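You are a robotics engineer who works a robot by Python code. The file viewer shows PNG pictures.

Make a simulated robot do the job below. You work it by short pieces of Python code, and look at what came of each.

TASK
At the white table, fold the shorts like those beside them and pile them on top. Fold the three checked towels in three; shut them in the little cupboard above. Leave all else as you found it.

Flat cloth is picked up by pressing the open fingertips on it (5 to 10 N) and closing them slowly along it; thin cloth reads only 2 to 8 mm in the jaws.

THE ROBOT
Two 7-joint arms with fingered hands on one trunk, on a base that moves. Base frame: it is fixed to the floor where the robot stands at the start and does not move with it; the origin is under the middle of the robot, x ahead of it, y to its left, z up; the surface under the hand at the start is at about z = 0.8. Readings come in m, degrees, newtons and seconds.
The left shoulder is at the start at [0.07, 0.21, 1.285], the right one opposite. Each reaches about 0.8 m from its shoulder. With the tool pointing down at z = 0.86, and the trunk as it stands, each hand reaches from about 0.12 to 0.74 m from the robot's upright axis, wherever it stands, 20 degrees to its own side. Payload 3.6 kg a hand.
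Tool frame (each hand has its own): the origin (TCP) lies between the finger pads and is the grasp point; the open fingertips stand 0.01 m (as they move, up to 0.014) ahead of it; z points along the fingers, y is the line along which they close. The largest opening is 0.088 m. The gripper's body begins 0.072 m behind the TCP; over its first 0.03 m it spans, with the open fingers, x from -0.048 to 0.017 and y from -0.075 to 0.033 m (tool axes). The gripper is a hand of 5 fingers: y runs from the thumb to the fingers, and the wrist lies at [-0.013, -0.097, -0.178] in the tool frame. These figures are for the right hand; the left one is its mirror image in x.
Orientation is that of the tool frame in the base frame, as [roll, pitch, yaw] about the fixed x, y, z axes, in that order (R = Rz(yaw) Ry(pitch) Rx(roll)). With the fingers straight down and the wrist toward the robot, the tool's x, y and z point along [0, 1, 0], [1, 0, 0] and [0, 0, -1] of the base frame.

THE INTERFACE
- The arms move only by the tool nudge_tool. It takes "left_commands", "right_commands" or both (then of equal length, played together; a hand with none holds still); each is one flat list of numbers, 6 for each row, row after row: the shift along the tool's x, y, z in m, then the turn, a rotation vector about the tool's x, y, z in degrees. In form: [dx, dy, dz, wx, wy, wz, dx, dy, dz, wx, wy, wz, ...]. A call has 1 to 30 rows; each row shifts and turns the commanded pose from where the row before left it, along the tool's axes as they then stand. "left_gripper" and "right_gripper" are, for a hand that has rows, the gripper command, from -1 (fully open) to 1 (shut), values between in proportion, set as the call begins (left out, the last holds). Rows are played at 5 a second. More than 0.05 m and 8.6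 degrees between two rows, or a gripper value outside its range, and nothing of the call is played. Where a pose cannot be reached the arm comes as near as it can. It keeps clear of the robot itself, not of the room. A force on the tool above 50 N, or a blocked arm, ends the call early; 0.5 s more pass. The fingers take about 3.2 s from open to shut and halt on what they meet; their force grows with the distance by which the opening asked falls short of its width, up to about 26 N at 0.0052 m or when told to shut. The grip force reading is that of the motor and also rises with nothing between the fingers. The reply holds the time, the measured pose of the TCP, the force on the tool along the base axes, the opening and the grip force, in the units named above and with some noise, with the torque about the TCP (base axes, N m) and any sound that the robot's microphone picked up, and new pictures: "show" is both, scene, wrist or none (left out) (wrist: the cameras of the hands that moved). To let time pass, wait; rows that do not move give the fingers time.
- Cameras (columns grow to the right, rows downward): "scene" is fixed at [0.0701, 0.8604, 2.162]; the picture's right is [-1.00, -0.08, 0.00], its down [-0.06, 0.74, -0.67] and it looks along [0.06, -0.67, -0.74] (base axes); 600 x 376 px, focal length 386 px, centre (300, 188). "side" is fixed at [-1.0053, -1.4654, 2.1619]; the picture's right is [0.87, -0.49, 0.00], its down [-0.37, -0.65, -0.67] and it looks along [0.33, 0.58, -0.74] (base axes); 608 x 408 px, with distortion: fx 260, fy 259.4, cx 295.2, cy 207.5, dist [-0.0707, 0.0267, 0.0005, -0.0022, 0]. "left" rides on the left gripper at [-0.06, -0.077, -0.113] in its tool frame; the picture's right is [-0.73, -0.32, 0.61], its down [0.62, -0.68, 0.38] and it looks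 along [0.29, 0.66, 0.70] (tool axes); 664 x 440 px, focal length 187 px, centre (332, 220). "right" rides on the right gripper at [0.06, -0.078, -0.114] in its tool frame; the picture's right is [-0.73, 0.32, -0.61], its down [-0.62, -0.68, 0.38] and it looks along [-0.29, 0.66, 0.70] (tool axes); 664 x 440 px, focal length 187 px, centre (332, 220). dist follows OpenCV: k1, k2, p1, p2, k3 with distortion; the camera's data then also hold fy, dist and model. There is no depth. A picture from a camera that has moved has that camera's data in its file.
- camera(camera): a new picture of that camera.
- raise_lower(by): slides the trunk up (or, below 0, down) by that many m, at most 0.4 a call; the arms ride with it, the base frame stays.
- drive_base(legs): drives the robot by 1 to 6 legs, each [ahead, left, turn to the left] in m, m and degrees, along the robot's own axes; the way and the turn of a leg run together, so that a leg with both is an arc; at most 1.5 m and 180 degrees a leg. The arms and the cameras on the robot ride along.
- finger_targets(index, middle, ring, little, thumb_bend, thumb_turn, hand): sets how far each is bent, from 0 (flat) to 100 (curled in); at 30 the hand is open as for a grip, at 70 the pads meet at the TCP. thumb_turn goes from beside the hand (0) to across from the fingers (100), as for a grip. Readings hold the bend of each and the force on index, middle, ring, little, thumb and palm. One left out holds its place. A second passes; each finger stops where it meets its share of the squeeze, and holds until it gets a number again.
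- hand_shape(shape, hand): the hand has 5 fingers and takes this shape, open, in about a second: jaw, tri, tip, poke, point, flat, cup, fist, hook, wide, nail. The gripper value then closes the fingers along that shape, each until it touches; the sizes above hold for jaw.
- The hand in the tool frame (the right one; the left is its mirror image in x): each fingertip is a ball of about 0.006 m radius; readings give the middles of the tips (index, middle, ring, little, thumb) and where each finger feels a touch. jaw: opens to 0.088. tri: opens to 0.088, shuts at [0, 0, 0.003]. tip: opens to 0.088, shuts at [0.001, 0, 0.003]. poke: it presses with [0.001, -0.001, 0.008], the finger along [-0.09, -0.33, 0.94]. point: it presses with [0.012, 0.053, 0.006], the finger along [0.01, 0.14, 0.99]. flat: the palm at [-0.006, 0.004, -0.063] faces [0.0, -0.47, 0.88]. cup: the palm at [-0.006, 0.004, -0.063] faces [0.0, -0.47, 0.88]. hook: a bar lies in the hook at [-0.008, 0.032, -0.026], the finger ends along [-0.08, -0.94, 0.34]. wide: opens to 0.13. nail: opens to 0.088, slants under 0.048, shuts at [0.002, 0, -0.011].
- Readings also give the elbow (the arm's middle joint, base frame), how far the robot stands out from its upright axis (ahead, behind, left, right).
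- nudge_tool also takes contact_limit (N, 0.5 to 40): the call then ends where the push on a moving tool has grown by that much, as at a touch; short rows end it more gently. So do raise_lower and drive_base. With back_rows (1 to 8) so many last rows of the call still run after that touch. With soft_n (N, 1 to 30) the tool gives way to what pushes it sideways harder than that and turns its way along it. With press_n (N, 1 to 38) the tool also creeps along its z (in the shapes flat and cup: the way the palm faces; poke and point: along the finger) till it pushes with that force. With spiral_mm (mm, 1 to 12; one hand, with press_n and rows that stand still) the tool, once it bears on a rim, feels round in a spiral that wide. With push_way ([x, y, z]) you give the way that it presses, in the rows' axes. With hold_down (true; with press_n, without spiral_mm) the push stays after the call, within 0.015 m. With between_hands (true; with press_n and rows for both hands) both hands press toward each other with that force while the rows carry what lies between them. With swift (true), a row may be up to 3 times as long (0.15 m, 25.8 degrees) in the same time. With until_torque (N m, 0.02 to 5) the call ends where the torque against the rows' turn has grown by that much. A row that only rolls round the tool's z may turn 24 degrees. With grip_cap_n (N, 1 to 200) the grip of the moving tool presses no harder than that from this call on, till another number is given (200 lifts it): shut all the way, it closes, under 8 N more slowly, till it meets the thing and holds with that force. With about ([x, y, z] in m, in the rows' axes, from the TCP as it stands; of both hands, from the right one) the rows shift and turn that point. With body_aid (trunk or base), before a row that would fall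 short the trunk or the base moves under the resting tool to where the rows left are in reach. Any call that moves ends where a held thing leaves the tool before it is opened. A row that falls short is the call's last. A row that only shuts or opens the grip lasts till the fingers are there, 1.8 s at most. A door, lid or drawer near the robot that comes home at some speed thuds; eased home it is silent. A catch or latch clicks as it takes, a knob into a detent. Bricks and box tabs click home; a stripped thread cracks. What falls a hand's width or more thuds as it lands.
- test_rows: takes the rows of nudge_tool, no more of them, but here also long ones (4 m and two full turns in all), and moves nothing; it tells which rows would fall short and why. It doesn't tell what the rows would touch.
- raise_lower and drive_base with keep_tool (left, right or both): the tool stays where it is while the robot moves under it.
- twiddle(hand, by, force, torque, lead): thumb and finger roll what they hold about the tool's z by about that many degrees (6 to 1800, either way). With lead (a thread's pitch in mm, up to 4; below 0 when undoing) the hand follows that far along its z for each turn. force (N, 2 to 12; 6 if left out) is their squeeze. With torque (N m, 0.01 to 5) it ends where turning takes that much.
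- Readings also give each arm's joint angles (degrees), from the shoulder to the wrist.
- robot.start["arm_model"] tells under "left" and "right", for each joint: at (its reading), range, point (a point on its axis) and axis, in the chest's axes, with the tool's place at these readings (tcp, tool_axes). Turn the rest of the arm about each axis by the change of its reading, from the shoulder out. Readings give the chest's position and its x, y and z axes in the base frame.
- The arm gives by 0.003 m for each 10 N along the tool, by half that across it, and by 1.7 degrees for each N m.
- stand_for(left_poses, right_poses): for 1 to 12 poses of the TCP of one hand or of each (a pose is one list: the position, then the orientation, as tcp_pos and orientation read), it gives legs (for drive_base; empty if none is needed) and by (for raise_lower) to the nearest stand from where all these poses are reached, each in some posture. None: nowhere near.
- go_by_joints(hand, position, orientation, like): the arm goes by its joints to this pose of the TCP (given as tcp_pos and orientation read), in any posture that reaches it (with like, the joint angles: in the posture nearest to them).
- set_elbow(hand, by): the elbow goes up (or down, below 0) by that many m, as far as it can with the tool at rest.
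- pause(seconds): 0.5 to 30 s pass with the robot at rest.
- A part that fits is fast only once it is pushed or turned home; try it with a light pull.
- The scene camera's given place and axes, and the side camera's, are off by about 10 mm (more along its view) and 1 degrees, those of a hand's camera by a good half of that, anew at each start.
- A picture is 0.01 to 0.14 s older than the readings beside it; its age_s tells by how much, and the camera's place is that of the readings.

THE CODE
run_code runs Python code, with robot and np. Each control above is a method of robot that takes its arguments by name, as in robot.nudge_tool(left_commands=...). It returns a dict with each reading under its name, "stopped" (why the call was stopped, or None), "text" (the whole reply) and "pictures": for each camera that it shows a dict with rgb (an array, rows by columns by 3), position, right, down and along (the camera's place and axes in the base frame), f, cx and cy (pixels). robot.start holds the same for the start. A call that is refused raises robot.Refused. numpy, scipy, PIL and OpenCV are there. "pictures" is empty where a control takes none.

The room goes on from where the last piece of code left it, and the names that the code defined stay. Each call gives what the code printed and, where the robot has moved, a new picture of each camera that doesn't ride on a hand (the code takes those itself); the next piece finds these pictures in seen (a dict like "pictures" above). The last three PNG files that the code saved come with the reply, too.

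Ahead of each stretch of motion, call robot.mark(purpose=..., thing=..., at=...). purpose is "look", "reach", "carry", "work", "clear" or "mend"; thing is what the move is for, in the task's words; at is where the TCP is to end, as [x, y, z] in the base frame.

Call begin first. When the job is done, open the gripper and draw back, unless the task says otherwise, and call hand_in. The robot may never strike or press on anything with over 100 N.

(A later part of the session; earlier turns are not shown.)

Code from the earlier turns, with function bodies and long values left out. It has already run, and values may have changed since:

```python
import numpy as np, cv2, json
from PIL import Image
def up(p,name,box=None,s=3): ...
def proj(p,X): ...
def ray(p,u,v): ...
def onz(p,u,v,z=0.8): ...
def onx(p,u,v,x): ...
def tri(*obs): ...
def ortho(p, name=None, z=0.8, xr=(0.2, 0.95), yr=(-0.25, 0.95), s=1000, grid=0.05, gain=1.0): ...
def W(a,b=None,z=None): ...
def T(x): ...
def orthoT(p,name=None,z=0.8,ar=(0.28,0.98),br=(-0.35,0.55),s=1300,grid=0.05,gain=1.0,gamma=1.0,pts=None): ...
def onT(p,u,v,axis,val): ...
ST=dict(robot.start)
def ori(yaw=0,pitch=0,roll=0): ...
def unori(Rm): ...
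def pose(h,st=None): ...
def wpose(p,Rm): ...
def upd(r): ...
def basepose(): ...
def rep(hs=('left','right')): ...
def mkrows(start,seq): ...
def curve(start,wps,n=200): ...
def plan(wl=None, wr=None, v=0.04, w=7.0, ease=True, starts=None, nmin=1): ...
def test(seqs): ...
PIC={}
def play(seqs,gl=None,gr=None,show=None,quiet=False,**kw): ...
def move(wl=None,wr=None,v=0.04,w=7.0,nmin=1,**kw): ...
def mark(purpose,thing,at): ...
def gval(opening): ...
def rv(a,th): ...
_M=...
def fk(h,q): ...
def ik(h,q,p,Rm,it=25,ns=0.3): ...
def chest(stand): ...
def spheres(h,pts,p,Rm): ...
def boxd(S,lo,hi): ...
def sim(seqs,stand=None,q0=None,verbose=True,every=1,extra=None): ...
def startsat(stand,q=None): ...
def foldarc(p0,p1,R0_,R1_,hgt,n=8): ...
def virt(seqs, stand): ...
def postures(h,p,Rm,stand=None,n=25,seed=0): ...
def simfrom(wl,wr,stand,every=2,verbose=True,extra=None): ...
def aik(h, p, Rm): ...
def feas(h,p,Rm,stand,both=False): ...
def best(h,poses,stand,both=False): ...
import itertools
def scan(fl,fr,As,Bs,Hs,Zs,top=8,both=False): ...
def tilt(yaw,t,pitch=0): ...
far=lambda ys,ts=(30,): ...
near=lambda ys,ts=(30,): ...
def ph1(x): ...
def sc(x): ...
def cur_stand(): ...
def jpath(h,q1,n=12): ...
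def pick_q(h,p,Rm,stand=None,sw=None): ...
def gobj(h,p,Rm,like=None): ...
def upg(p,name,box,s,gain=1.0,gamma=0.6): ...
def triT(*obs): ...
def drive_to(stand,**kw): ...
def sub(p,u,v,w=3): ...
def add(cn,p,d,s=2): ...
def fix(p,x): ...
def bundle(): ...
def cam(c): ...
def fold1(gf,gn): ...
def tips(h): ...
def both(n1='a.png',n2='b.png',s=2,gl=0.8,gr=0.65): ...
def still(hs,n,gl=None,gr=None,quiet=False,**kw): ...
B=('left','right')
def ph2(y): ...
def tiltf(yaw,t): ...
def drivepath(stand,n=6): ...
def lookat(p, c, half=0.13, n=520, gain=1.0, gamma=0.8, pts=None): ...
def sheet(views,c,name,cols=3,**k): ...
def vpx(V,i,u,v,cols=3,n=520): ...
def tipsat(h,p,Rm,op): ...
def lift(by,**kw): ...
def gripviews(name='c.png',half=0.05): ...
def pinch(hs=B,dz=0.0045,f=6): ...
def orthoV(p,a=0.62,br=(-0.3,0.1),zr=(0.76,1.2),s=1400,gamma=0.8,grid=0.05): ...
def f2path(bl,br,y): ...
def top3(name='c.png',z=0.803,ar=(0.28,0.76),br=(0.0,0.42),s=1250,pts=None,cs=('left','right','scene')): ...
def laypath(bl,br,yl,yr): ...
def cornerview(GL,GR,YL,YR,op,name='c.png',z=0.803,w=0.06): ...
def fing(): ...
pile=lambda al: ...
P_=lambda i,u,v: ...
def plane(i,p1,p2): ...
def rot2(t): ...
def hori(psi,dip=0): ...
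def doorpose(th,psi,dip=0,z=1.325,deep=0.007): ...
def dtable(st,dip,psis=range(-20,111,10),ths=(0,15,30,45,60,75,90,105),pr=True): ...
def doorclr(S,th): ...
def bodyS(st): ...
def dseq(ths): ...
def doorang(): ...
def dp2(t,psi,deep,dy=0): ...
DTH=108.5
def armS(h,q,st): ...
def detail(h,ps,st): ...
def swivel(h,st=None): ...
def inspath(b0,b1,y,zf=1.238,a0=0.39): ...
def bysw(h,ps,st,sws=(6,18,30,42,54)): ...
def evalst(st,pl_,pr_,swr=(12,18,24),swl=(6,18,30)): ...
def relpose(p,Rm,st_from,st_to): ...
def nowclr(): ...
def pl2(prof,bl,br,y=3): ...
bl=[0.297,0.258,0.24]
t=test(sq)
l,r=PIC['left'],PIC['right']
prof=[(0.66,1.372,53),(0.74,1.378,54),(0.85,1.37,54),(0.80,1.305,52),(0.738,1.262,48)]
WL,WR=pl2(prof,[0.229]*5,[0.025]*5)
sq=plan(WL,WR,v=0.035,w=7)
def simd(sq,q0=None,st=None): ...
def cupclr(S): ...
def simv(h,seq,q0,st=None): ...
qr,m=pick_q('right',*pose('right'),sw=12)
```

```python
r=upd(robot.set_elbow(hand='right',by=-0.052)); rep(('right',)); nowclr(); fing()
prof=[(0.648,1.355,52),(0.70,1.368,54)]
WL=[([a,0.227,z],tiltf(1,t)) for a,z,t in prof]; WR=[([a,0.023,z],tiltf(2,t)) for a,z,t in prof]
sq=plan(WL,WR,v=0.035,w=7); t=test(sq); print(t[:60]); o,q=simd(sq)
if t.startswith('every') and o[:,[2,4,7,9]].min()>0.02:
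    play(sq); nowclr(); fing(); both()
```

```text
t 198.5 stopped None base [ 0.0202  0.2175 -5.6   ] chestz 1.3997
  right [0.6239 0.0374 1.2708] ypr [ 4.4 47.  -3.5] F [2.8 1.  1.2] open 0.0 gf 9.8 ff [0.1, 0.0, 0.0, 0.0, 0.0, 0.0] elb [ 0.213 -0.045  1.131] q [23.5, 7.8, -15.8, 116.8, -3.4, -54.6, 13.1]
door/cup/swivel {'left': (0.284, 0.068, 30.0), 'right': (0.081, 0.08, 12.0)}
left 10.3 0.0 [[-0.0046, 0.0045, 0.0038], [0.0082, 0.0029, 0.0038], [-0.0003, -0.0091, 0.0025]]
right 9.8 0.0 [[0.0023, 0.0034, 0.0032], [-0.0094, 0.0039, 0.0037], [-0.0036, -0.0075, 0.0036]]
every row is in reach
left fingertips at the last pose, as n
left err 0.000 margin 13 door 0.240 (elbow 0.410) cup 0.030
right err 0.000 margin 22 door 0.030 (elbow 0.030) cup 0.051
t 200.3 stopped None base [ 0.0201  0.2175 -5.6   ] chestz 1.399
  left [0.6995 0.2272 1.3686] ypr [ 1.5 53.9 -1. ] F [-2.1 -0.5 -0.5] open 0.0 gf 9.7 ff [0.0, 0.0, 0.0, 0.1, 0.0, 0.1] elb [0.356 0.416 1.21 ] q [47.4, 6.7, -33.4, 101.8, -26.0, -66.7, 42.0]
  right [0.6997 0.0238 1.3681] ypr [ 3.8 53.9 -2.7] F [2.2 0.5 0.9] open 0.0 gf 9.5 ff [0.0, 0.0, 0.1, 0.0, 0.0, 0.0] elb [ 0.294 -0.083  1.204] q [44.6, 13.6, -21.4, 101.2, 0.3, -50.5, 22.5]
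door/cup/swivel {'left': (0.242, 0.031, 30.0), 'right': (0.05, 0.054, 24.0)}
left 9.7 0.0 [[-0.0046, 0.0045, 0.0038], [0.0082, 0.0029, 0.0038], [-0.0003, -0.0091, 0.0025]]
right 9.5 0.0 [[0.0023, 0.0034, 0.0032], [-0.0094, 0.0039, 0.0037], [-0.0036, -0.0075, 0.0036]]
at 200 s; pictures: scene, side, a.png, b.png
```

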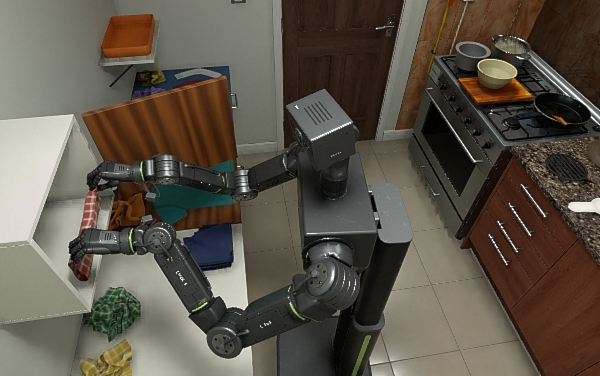

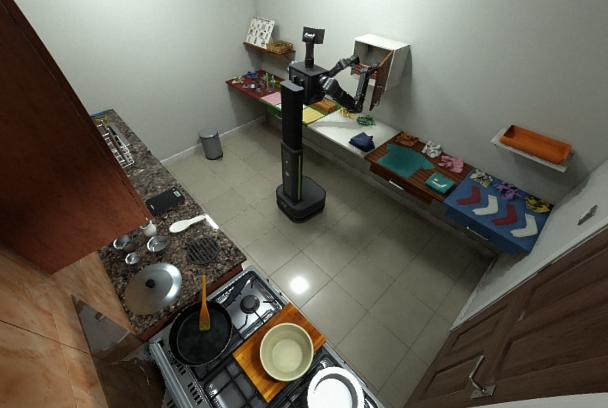

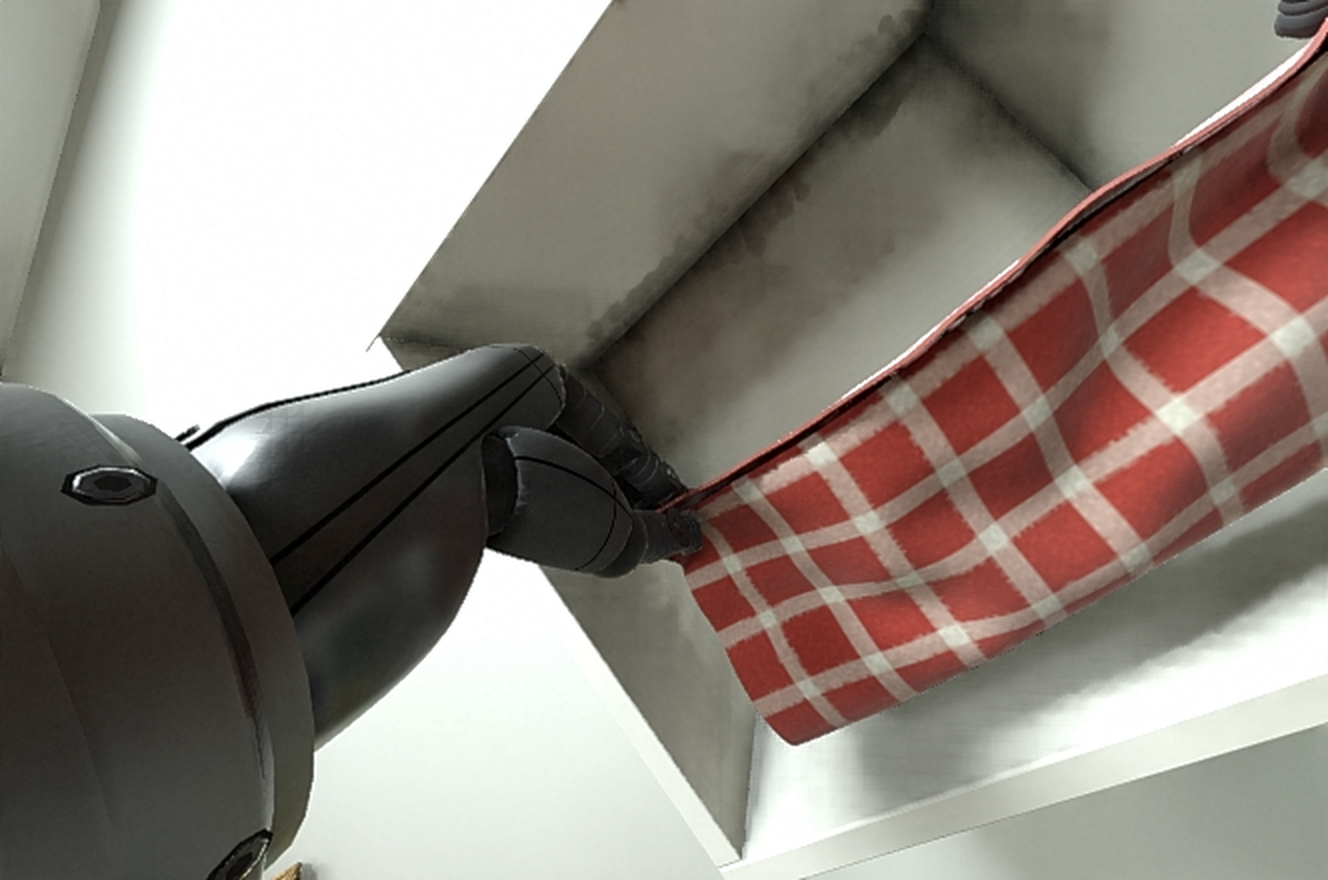

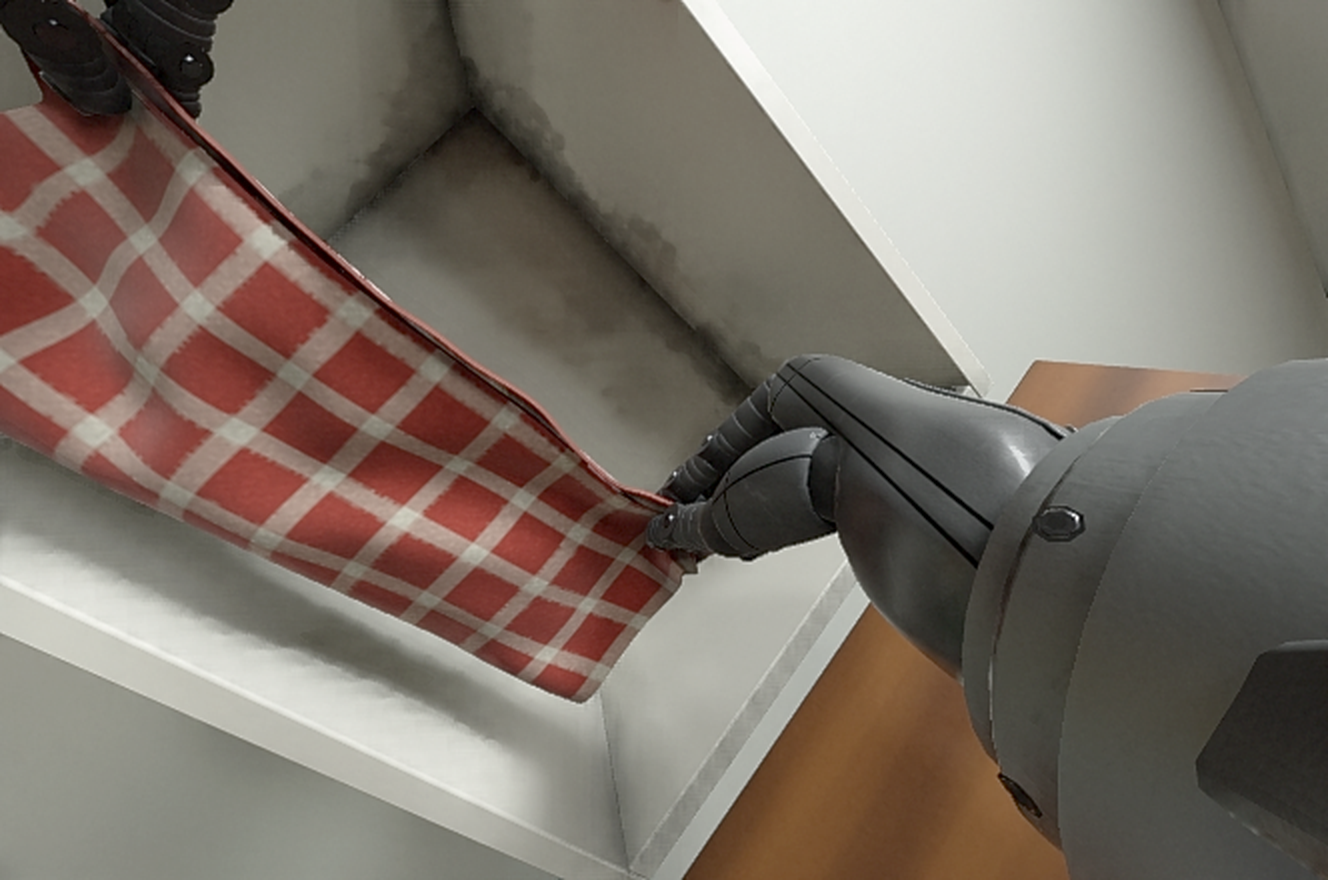

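```python
prof=[(0.78,1.368,54),(0.842,1.356,54),(0.822,1.322,53),(0.785,1.286,51),(0.756,1.264,48)]
WL=[([a,0.226,z],tiltf(1,t)) for a,z,t in prof]; WR=[([a,0.022,z],tiltf(2,t)) for a,z,t in prof]
sq=plan(WL,WR,v=0.025,w=7); t=test(sq); print(len(sq['left']),t[:60]); o,q=simd(sq)
if t.startswith('every') and o[:,[2,7]].min()>0.015 and o[:,[4,9]].min()>0.007:
    mark('carry','red checked towel',[0.756,0.124,1.264])
    play(sq); nowclr(); fing(); both()
    Image.fromarray(orthoT(cam('scene'),z=1.248,ar=(0.62,0.95),br=(-0.10,0.35),s=2000,grid=0.05)).save('c.png')
```

```text
13 every row is in reach
left fingertips at the last pose, as n
left err 0.000 margin 18 door 0.212 (elbow 0.383) cup 0.010
right err 0.000 margin 31 door 0.014 (elbow 0.014) cup 0.010
at 200 s; pictures: scene, side
```

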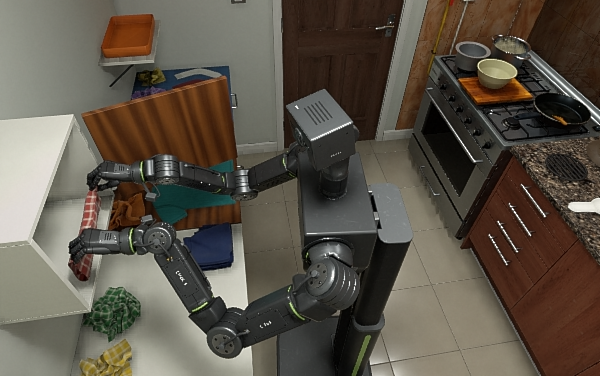

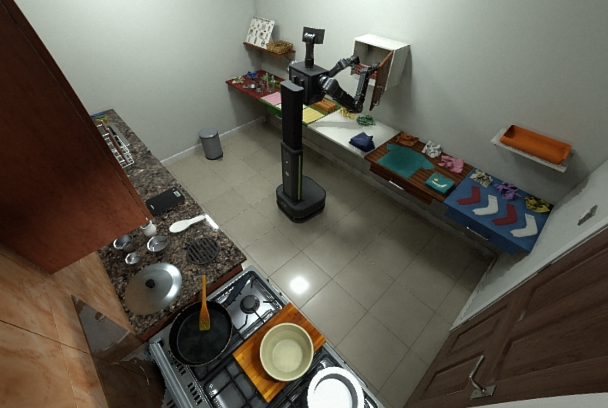

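```python
mark('carry','red checked towel',[0.756,0.124,1.264])
play(sq); nowclr(); fing(); both()
Image.fromarray(orthoT(cam('scene'),z=1.248,ar=(0.62,0.95),br=(-0.10,0.35),s=2000,grid=0.05)).save('c.png')
```

```text
t 204.1 stopped None base [ 0.0201  0.2175 -5.6   ] chestz 1.4002
  left [0.7562 0.2256 1.2634] ypr [ 1.5 48.3 -1.2] F [-0.8 -0.7 -0.1] open 0.0 gf 9.7 ff [0.0, 0.0, 0.1, 0.0, 0.1, 0.1] elb [0.358 0.43  1.212] q [47.9, 9.8, -40.2, 83.3, -27.0, -55.4, 57.1]
  right [0.7566 0.0216 1.2641] ypr [ 2.8 48.1 -2.1] F [2.1 1.3 0.9] open 0.0 gf 9.8 ff [0.1, 0.1, 0.0, 0.0, 0.0, 0.0] elb [ 0.296 -0.079  1.207] q [45.4, 13.5, -27.9, 81.1, -3.6, -36.6, 30.3]
door/cup/swivel {'left': (0.223, 0.013, 36.0), 'right': (0.041, 0.014, 30.0)}
left 9.7 0.0 [[-0.0046, 0.0045, 0.0038], [0.0082, 0.0029, 0.0038], [-0.0003, -0.0091, 0.0025]]
right 9.8 0.0 [[0.0023, 0.0034, 0.0032], [-0.0094, 0.0039, 0.0037], [-0.0036, -0.0075, 0.0036]]
at 204 s; pictures: scene, side, a.png, b.png, c.png
```

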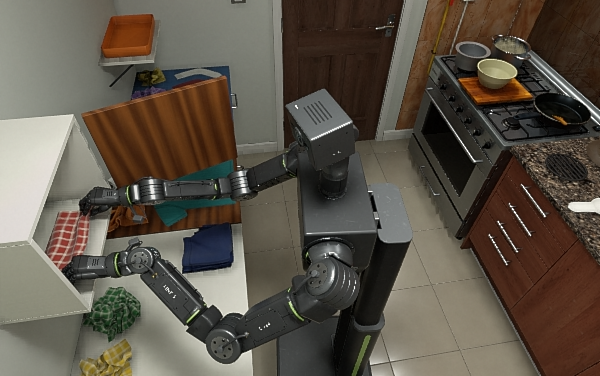

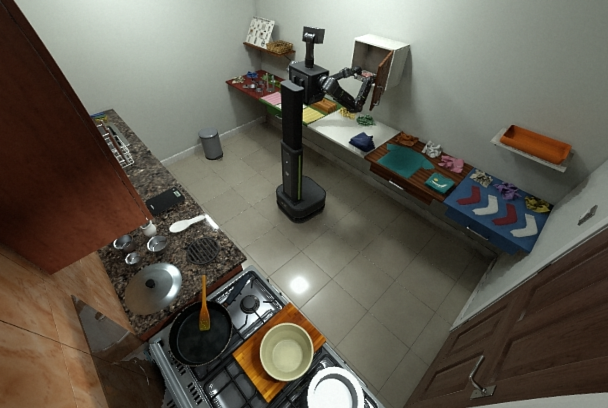

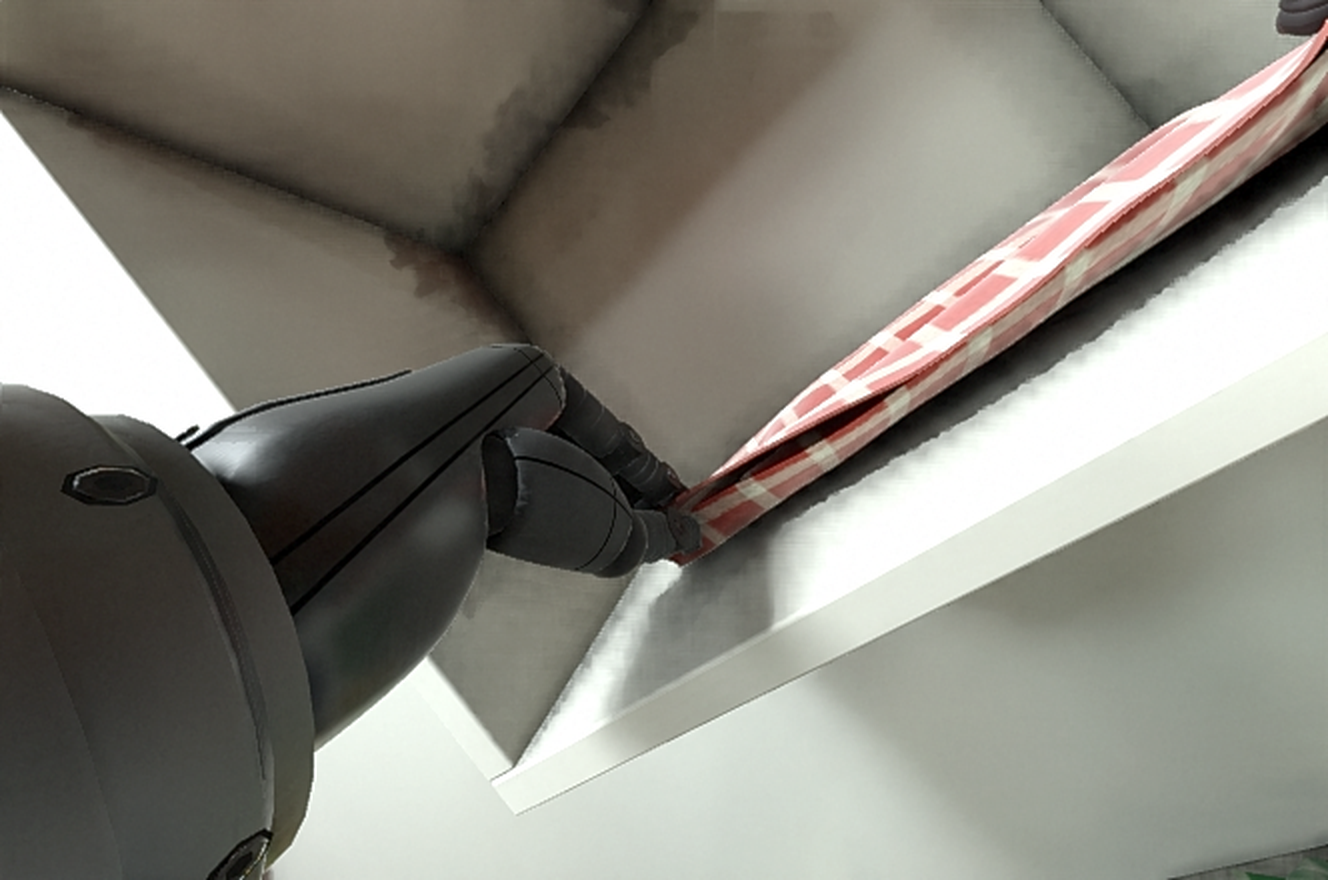

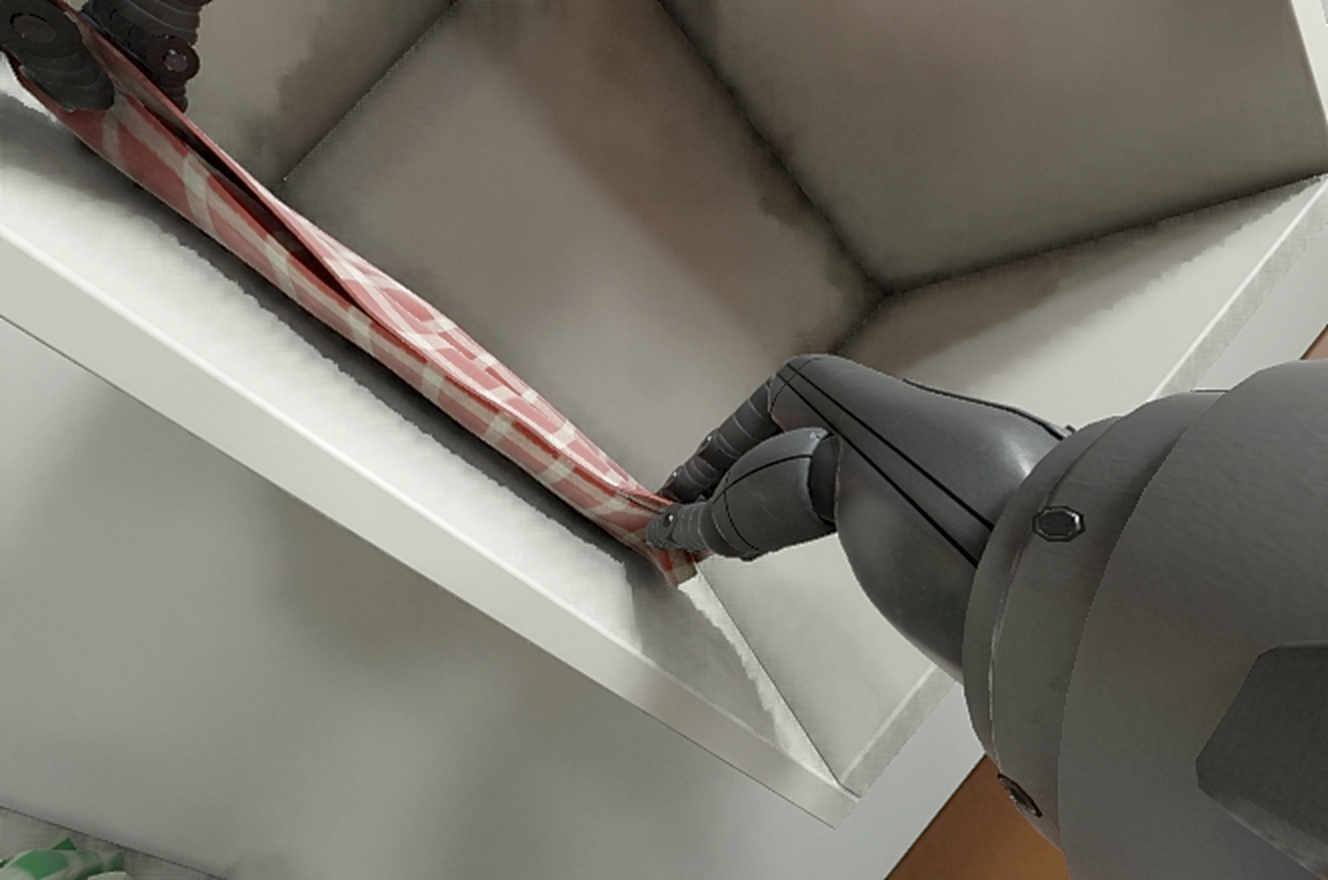

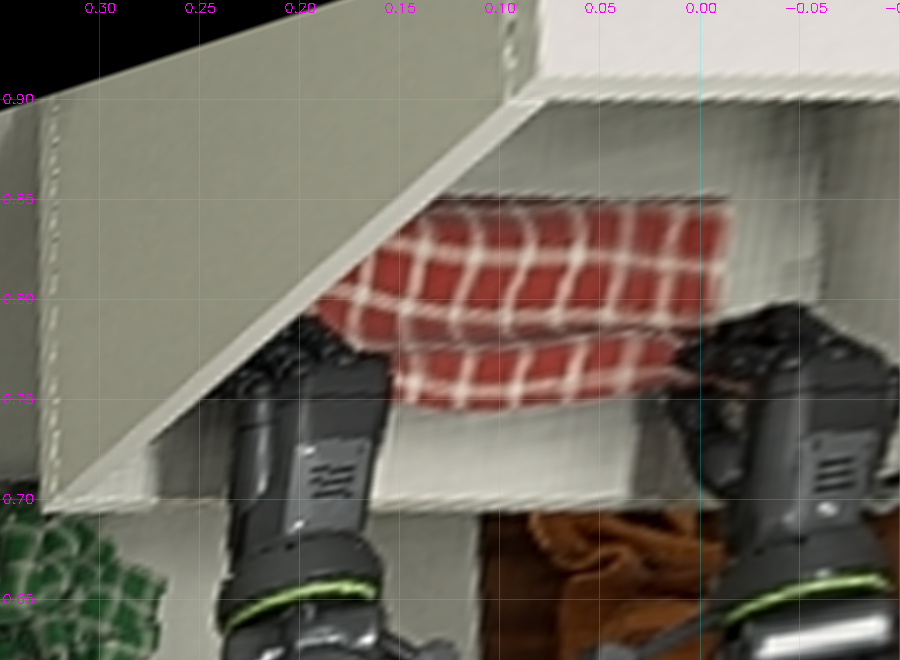

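```python
move([([0.741,0.226,1.263],tiltf(1,48))],[([0.741,0.022,1.263],tiltf(2,48))],v=0.01,quiet=True)
mark('clear','red checked towel',[0.655,0.124,1.285])
still(B,1,gl=gval(0.026),gr=gval(0.026),quiet=True); nowclr()
prof=[(0.715,1.272,48),(0.655,1.285,46)]
WL=[([a,0.228,z],tiltf(0,t)) for a,z,t in prof]; WR=[([a,0.028,z],tiltf(2,t)) for a,z,t in prof]
sq=plan(WL,WR,v=0.03,w=7); t=test(sq); print(len(sq['left']),t[:60]); o,q=simd(sq)
if t.startswith('every') and o[:,[2,7]].min()>0.005:
    play(sq); nowclr(); both()
    Image.fromarray(orthoT(cam('scene'),z=1.248,ar=(0.62,0.95),br=(-0.10,0.35),s=2000,grid=0.05)).save('c.png')
```

```text
door/cup/swivel {'left': (0.228, 0.013, 36.0), 'right': (0.04, 0.012, 30.0)}
5 every row is in reach
left fingertips at the last pose, as n
left err 0.000 margin 15 door 0.231 (elbow 0.429) cup 0.013
right err 0.000 margin 26 door 0.031 (elbow 0.031) cup 0.013
t 208.0 stopped None base [ 0.0202  0.2175 -5.6   ] chestz 1.3997
  left [0.6544 0.228  1.2848] ypr [-0.  46.1  0.1] F [-0.8 -0.5  0.2] open 0.0269 gf 0.1 ff [0.1, 0.0, 0.1, 0.1, 0.0, 0.1] elb [0.328 0.45  1.18 ] q [39.4, 13.0, -40.3, 109.9, -24.6, -73.4, 47.7]
  right [0.6548 0.0282 1.2855] ypr [ 3.4 46.  -2.6] F [2.9 0.8 1.7] open 0.0248 gf 0.0 ff [0.1, 0.1, 0.0, 0.1, 0.0, 0.1] elb [ 0.249 -0.114  1.178] q [35.4, 21.0, -27.3, 110.1, -1.4, -55.5, 31.1]
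door/cup/swivel {'left': (0.257, 0.052, 36.0), 'right': (0.045, 0.069, 30.0)}
at 208 s; pictures: scene, side, a.png, b.png, c.png
```

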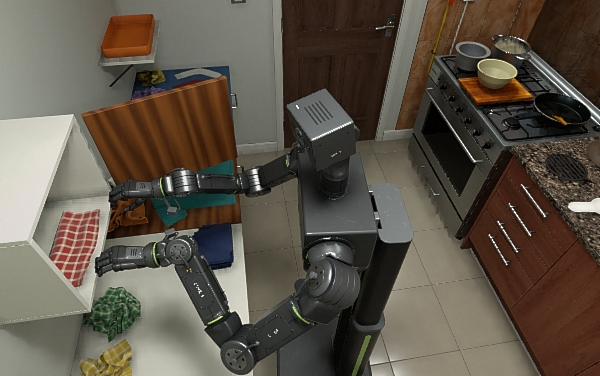

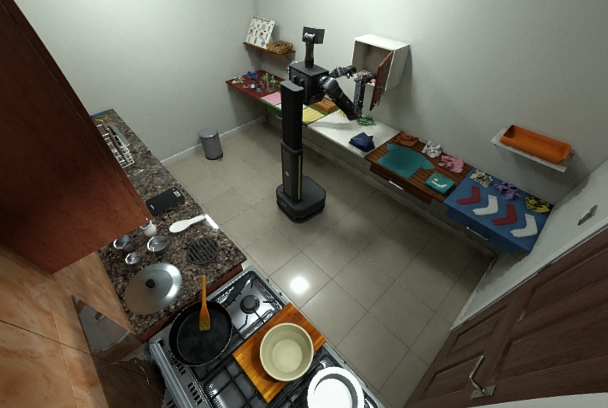

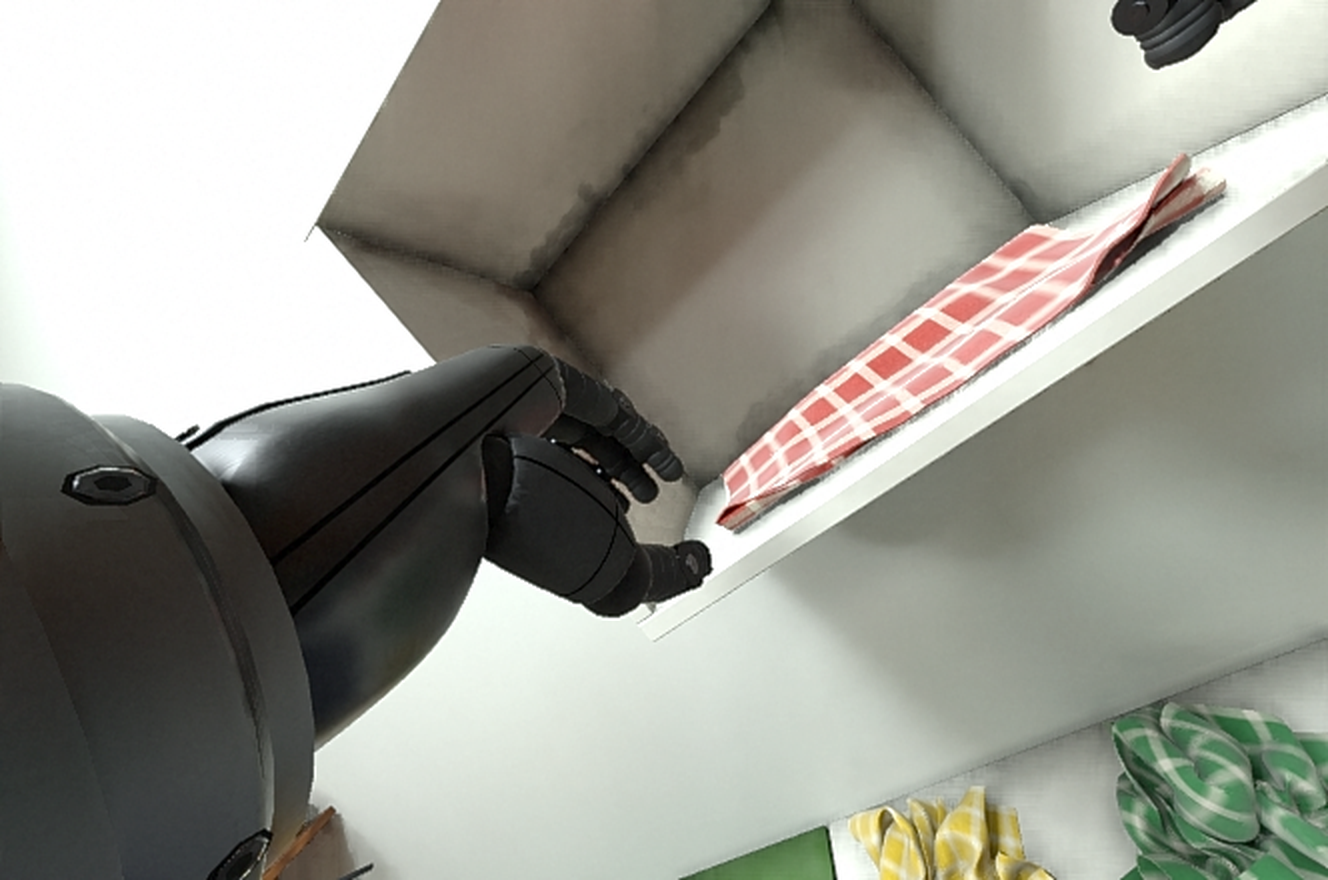

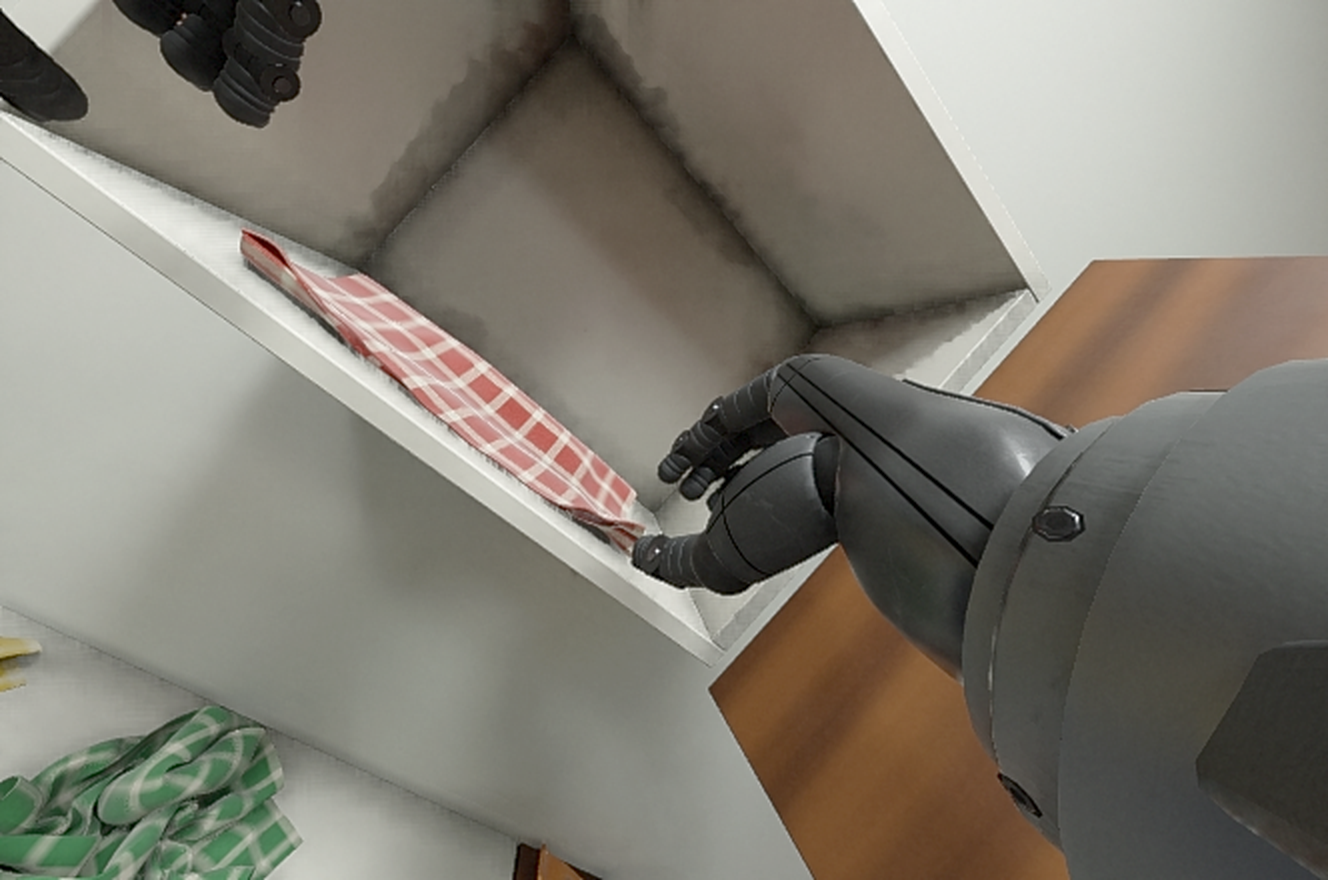

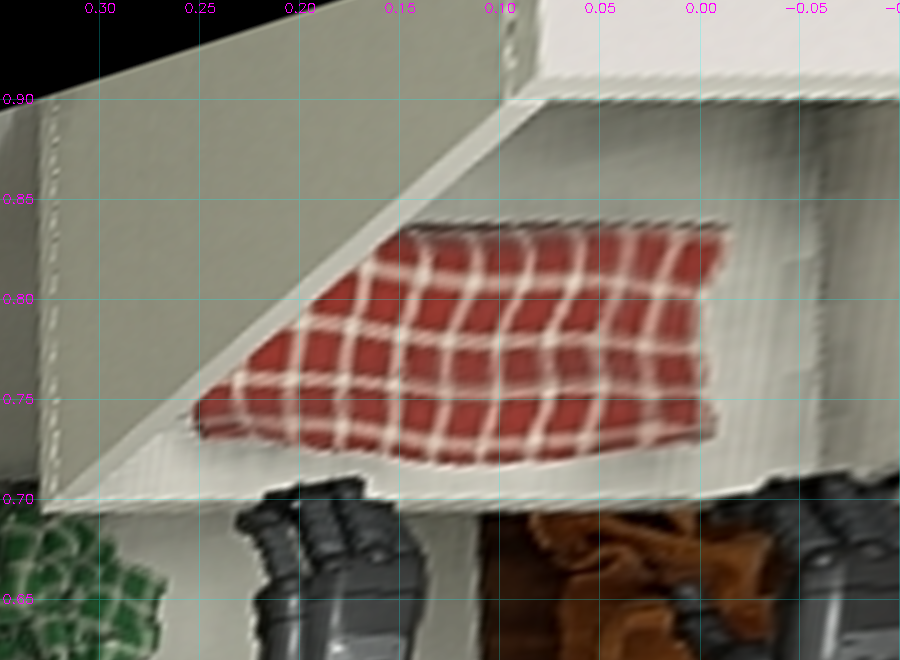

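```python
prof=[(0.60,1.15,33),(0.60,0.97,12)]
WL=[([a,b,z],tiltf(y,t)) for (a,z,t),b,y in zip(prof,(0.25,0.285),(-4,-10))]; WR=[([a,b,z],tiltf(y,t)) for (a,z,t),b,y in zip(prof,(0.035,0.045),(4,8))]
sq=plan(WL,WR,v=0.045,w=7); t=test(sq); print(len(sq['left']),t[:60]); o,q=simd(sq)
if t.startswith('every') and o[:,[2,7,4,9]].min()>0.02:
    mark('reach','green checked towel',[0.78,0.1,0.82])
    play(sq); nowclr()
    l,r,s=cam('left'),cam('right'),cam('scene'); GV1=(l,r,s)
    V=[lookat(x,[0.81,0.10,0.815],0.14,760,gamma=g) for x,g in ((l,0.9),(r,0.7))]
    Image.fromarray(np.hstack([v['rgb'] for v in V])).save('a.png')
    V=[lookat(x,[0.82,0.31,0.815],0.14,760,gamma=g) for x,g in ((l,1.1),(r,0.8))]
    Image.fromarray(np.hstack([v['rgb'] for v in V])).save('b.png')
```

```text
9 every row is in reach
left fingertips at the last pose, as n
left err 0.000 margin 12 door 0.262 (elbow 0.446) cup 0.054
right err 0.000 margin 24 door 0.049 (elbow 0.049) cup 0.054
t 210.4 stopped None base [ 0.0201  0.2175 -5.6   ] chestz 1.3995
  left [0.6005 0.2848 0.9693] ypr [-10.3  11.9   2.1] F [-0.1  0.5  0.2] open 0.0269 gf 0.1 ff [0.1, 0.1, 0.1, 0.0, 0.1, 0.0] elb [0.237 0.493 1.127] q [18.5, 19.2, -36.2, 90.7, -3.5, -54.3, 38.0]
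  right [0.5997 0.046  0.9702] ypr [ 8.4 12.  -1.6] F [0.7 0.2 1. ] open 0.0248 gf 0.1 ff [0.0, 0.0, 0.0, 0.0, 0.0, 0.1] elb [ 0.201 -0.1    1.14 ] q [24.0, 20.2, -38.2, 84.2, 8.9, -46.8, 26.3]
door/cup/swivel {'left': (0.366, 0.186, 36.0), 'right': (0.096, 0.185, 36.0)}
at 210 s; pictures: scene, side, a.png, b.png
```

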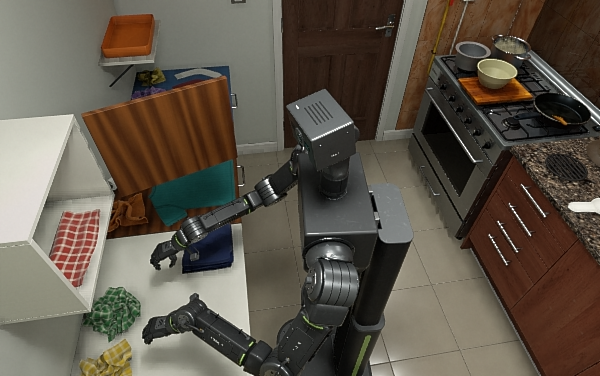

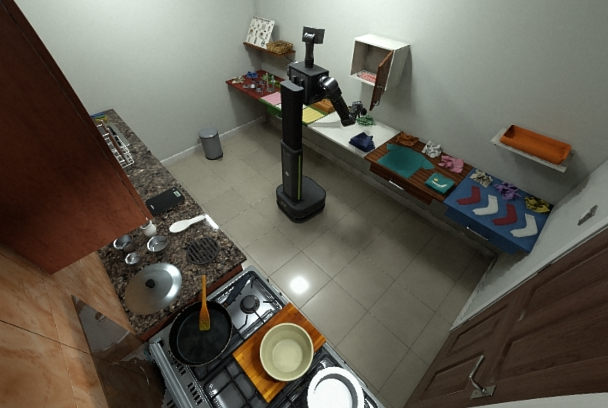

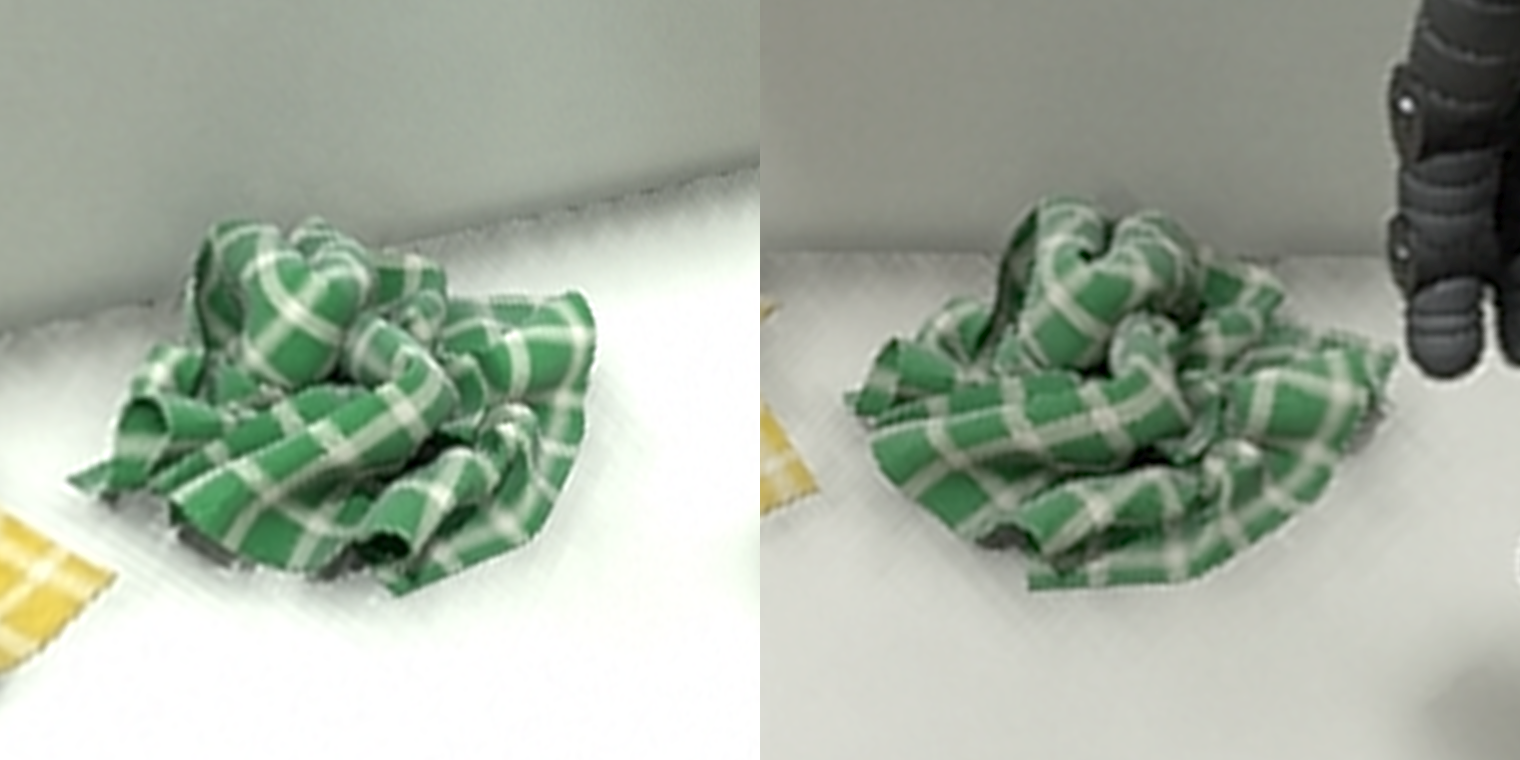

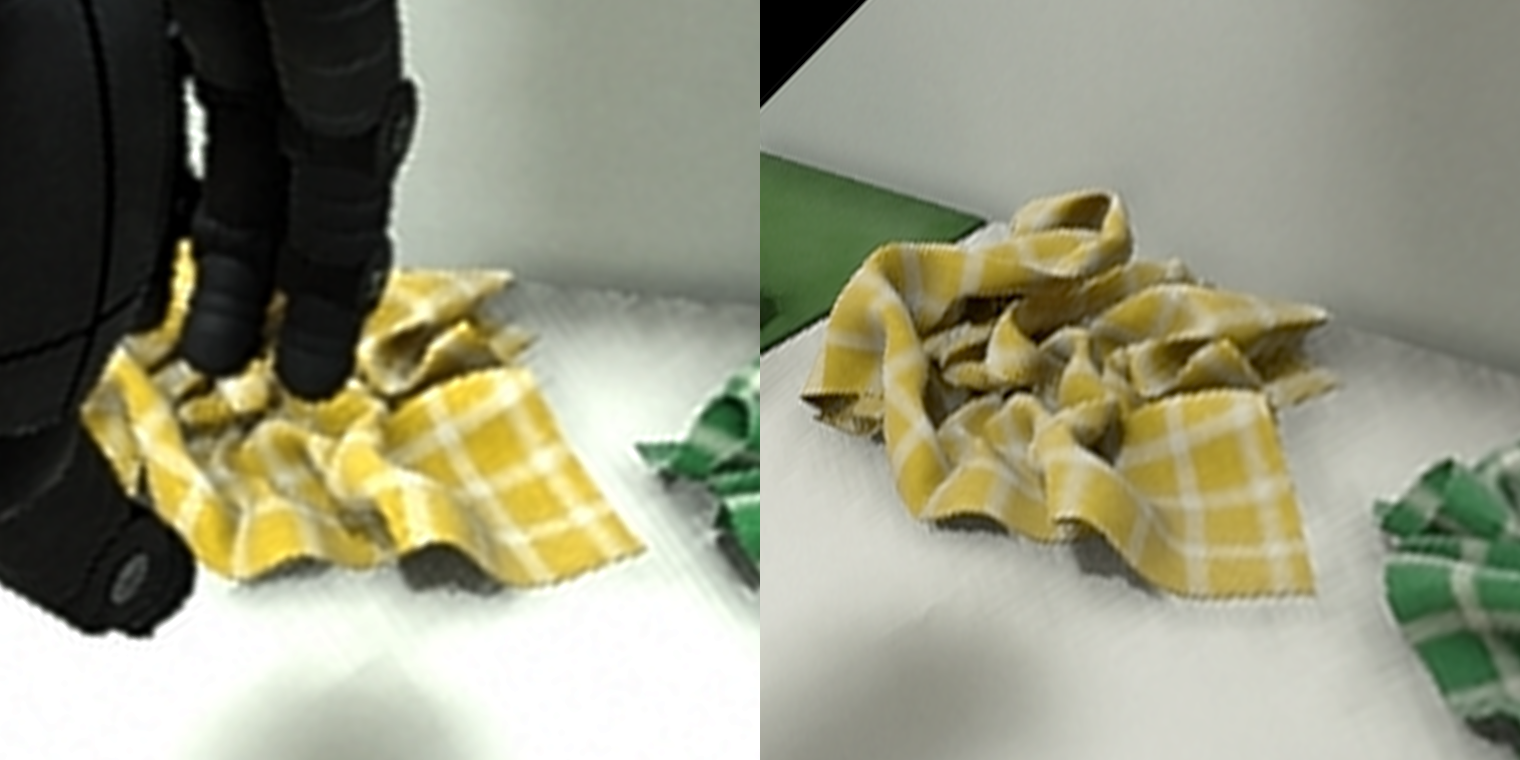

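```python
def layprof(far):
    return [(0.665,1.175,52),(0.62,1.12,47),(0.54,1.04,40),(0.44,0.955,28),(far-0.285,0.90,8),(far-0.245,0.912,-3),(far-0.13,0.823,-17),(far-0.02,0.811,0),(far-0.11,0.89,18),(far-0.21,0.83,36)]
res_=[]
for st in itertools.product([0.10,0.13,0.16,0.19],[0.14,0.18,0.22],[-15,-8,0]):
    st=list(st); bc=0.185
    ml=max(best('left',[([a,bc+0.11,z],tiltf(y,t)) for a,z,t in layprof(0.645)],st+[1.40]) for y in (-10,-20))
    mr=max(best('right',[([a,bc-0.11,z],tiltf(y,t)) for a,z,t in layprof(0.645)],st+[1.40]) for y in (10,20))
    gz=[]
    for Z in (1.15,1.2,1.25,1.3):
        gl_=max(best('left',[([0.735,0.125,0.811],ori(y))],st+[Z]) for y in (-20,-40)); gr_=max(best('right',[([0.83,0.0,0.812],ori(y,8))],st+[Z]) for y in (0,-20))
        gz.append((round(gl_),round(gr_)))
    print(st,round(ml),round(mr),gz)
```

```text
Traceback (most recent call last):
  File "code119", line 10, in <genexpr>
    gl_=max(best('left',[([0.735,0.125,0.811],ori(y))],st+[Z]) for y in (-20,-40)); gr_=max(best('right',[([0.83,0.0,0.812],ori(y,8))],st+[Z]) for y in (0,-20))
            ~~~~^^^^^^^^^^^^^^^^^^^^^^^^^^^^^^^^^^^^^^^^^^^^^^
  File "code11", line 40, in best
    m,_=feas(h,p,Rm,stand,both)
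        ~~~~^^^^^^^^^^^^^^^^^^^
  File "code11", line 28, in feas
    c,C=chest(stand); o=aik(h,C.T@(np.array(p,float)-c),C.T@Rm)
                        ~~~^^^^^^^^^^^^^^^^^^^^^^^^^^^^^^^^^^^^
  File "code11", line 7, in aik
    tcp0,TR0,pts0,ax0=Z[h]; S=pts0[1]; E0=pts0[3]-S; W0=pts0[5]-S; sg=np.sign(ax0[np.arange(7),np.abs(ax0).argmax(1)]); axn=np.abs(ax0).argmax(1)
                      ~^^^
TypeError: 'float' object is not subscriptable
at 210 s; pictures: none, as the robot has not moved
```

```python
Z={h:fk(h,np.zeros(7)) for h in('left','right')}
def _s():
  for st in itertools.product([0.10,0.13,0.16,0.19],[0.14,0.18,0.22],[-15,-8,0]):
    st=list(st); bc=0.185
    ml=max(best('left',[([a,bc+0.11,z],tiltf(y,t)) for a,z,t in layprof(0.645)],st+[1.40]) for y in (-10,-20))
    mr=max(best('right',[([a,bc-0.11,z],tiltf(y,t)) for a,z,t in layprof(0.645)],st+[1.40]) for y in (10,20))
    gz=[]
    for zt in (1.15,1.2,1.25,1.3):
        gl_=max(best('left',[([0.735,0.125,0.811],ori(y))],st+[zt]) for y in (-20,-40)); gr_=max(best('right',[([0.83,0.0,0.812],ori(y,8))],st+[zt]) for y in (0,-20))
        gz.append((round(gl_),round(gr_)))
    print(st,round(ml),round(mr),gz)
_s()
```

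```text
[0.1, 0.14, -15] 14 4 [(43, -99), (48, -99), (50, -99), (47, -99)]
[0.1, 0.14, -8] 18 10 [(44, 8), (47, -99), (43, -99), (35, -99)]
[0.1, 0.14, 0] 22 17 [(37, 36), (33, 24), (27, -99), (11, -99)]
[0.1, 0.18, -15] 14 14 [(42, -99), (47, -99), (48, -99), (40, -99)]
[0.1, 0.18, -8] 18 22 [(43, 14), (41, -99), (36, -99), (26, -99)]
[0.1, 0.18, 0] 22 22 [(30, 38), (26, 26), (19, -99), (-99, -99)]
[0.1, 0.22, -15] 15 21 [(41, -99), (45, -99), (41, -99), (31, -99)]
[0.1, 0.22, -8] 17 25 [(37, 15), (33, -99), (28, -99), (6, -99)]
[0.1, 0.22, 0] 19 22 [(22, 38), (17, 26), (-99, -99), (-99, -99)]
[0.13, 0.14, -15] 8 5 [(41, 13), (45, -99), (48, -99), (53, -99)]
[0.13, 0.14, -8] 13 6 [(42, 32), (46, 23), (47, -99), (42, -99)]
[0.13, 0.14, 0] 17 11 [(40, 41), (38, 42), (34, 28), (27, -99)]
[0.13, 0.18, -15] 10 20 [(40, 18), (44, -99), (47, -99), (47, -99)]
[0.13, 0.18, -8] 13 19 [(41, 37), (44, 26), (41, -99), (35, -99)]
[0.13, 0.18, 0] 18 16 [(34, 42), (31, 43), (27, 30), (18, -99)]
[0.13, 0.22, -15] 4 25 [(40, 18), (44, -99), (45, -99), (40, -99)]
[0.13, 0.22, -8] 3 22 [(40, 38), (38, 26), (34, -99), (27, -99)]
[0.13, 0.22, 0] 13 18 [(27, 44), (24, 43), (18, 30), (-99, -99)]
[0.16, 0.14, -15] -7 2 [(39, 26), (43, 21), (47, -99), (51, -99)]
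[0.16, 0.14, -8] -5 2 [(40, 38), (44, 35), (47, 28), (46, -99)]
[0.16, 0.14, 0] 13 -5 [(42, 36), (42, 40), (39, 44), (34, 28)]
[0.16, 0.18, -15] -2 15 [(39, 31), (42, 26), (45, -99), (50, -99)]
[0.16, 0.18, -8] 9 5 [(39, 41), (43, 40), (44, 30), (40, -99)]
[0.16, 0.18, 0] 3 -1 [(38, 39), (36, 42), (32, 45), (27, 30)]
[0.16, 0.22, -15] -10 21 [(38, 35), (41, 28), (44, -99), (44, -99)]
[0.16, 0.22, -8] -10 17 [(38, 43), (40, 43), (38, 30), (32, -99)]
[0.16, 0.22, 0] -5 13 [(31, 42), (29, 45), (25, 45), (18, 30)]
[0.19, 0.14, -15] -19 -7 [(38, 32), (40, 29), (45, 23), (48, -99)]
[0.19, 0.14, -8] -24 -11 [(37, 36), (42, 39), (44, 36), (49, 27)]
[0.19, 0.14, 0] 8 -22 [(39, 33), (42, 37), (42, 40), (38, 43)]
[0.19, 0.18, -15] -12 -3 [(37, 37), (38, 34), (43, 28), (47, -99)]
[0.19, 0.18, -8] 0 -8 [(37, 39), (40, 41), (43, 41), (43, 30)]
[0.19, 0.18, 0] -11 -17 [(38, 36), (38, 40), (36, 43), (32, 44)]
[0.19, 0.22, -15] -20 6 [(36, 41), (37, 38), (42, 32), (46, -99)]
[0.19, 0.22, -8] -31 8 [(37, 41), (40, 45), (40, 45), (36, 30)]
[0.19, 0.22, 0] -22 8 [(33, 39), (32, 43), (29, 47), (24, 44)]
at 210 s; pictures: none, as the robot has not moved
```

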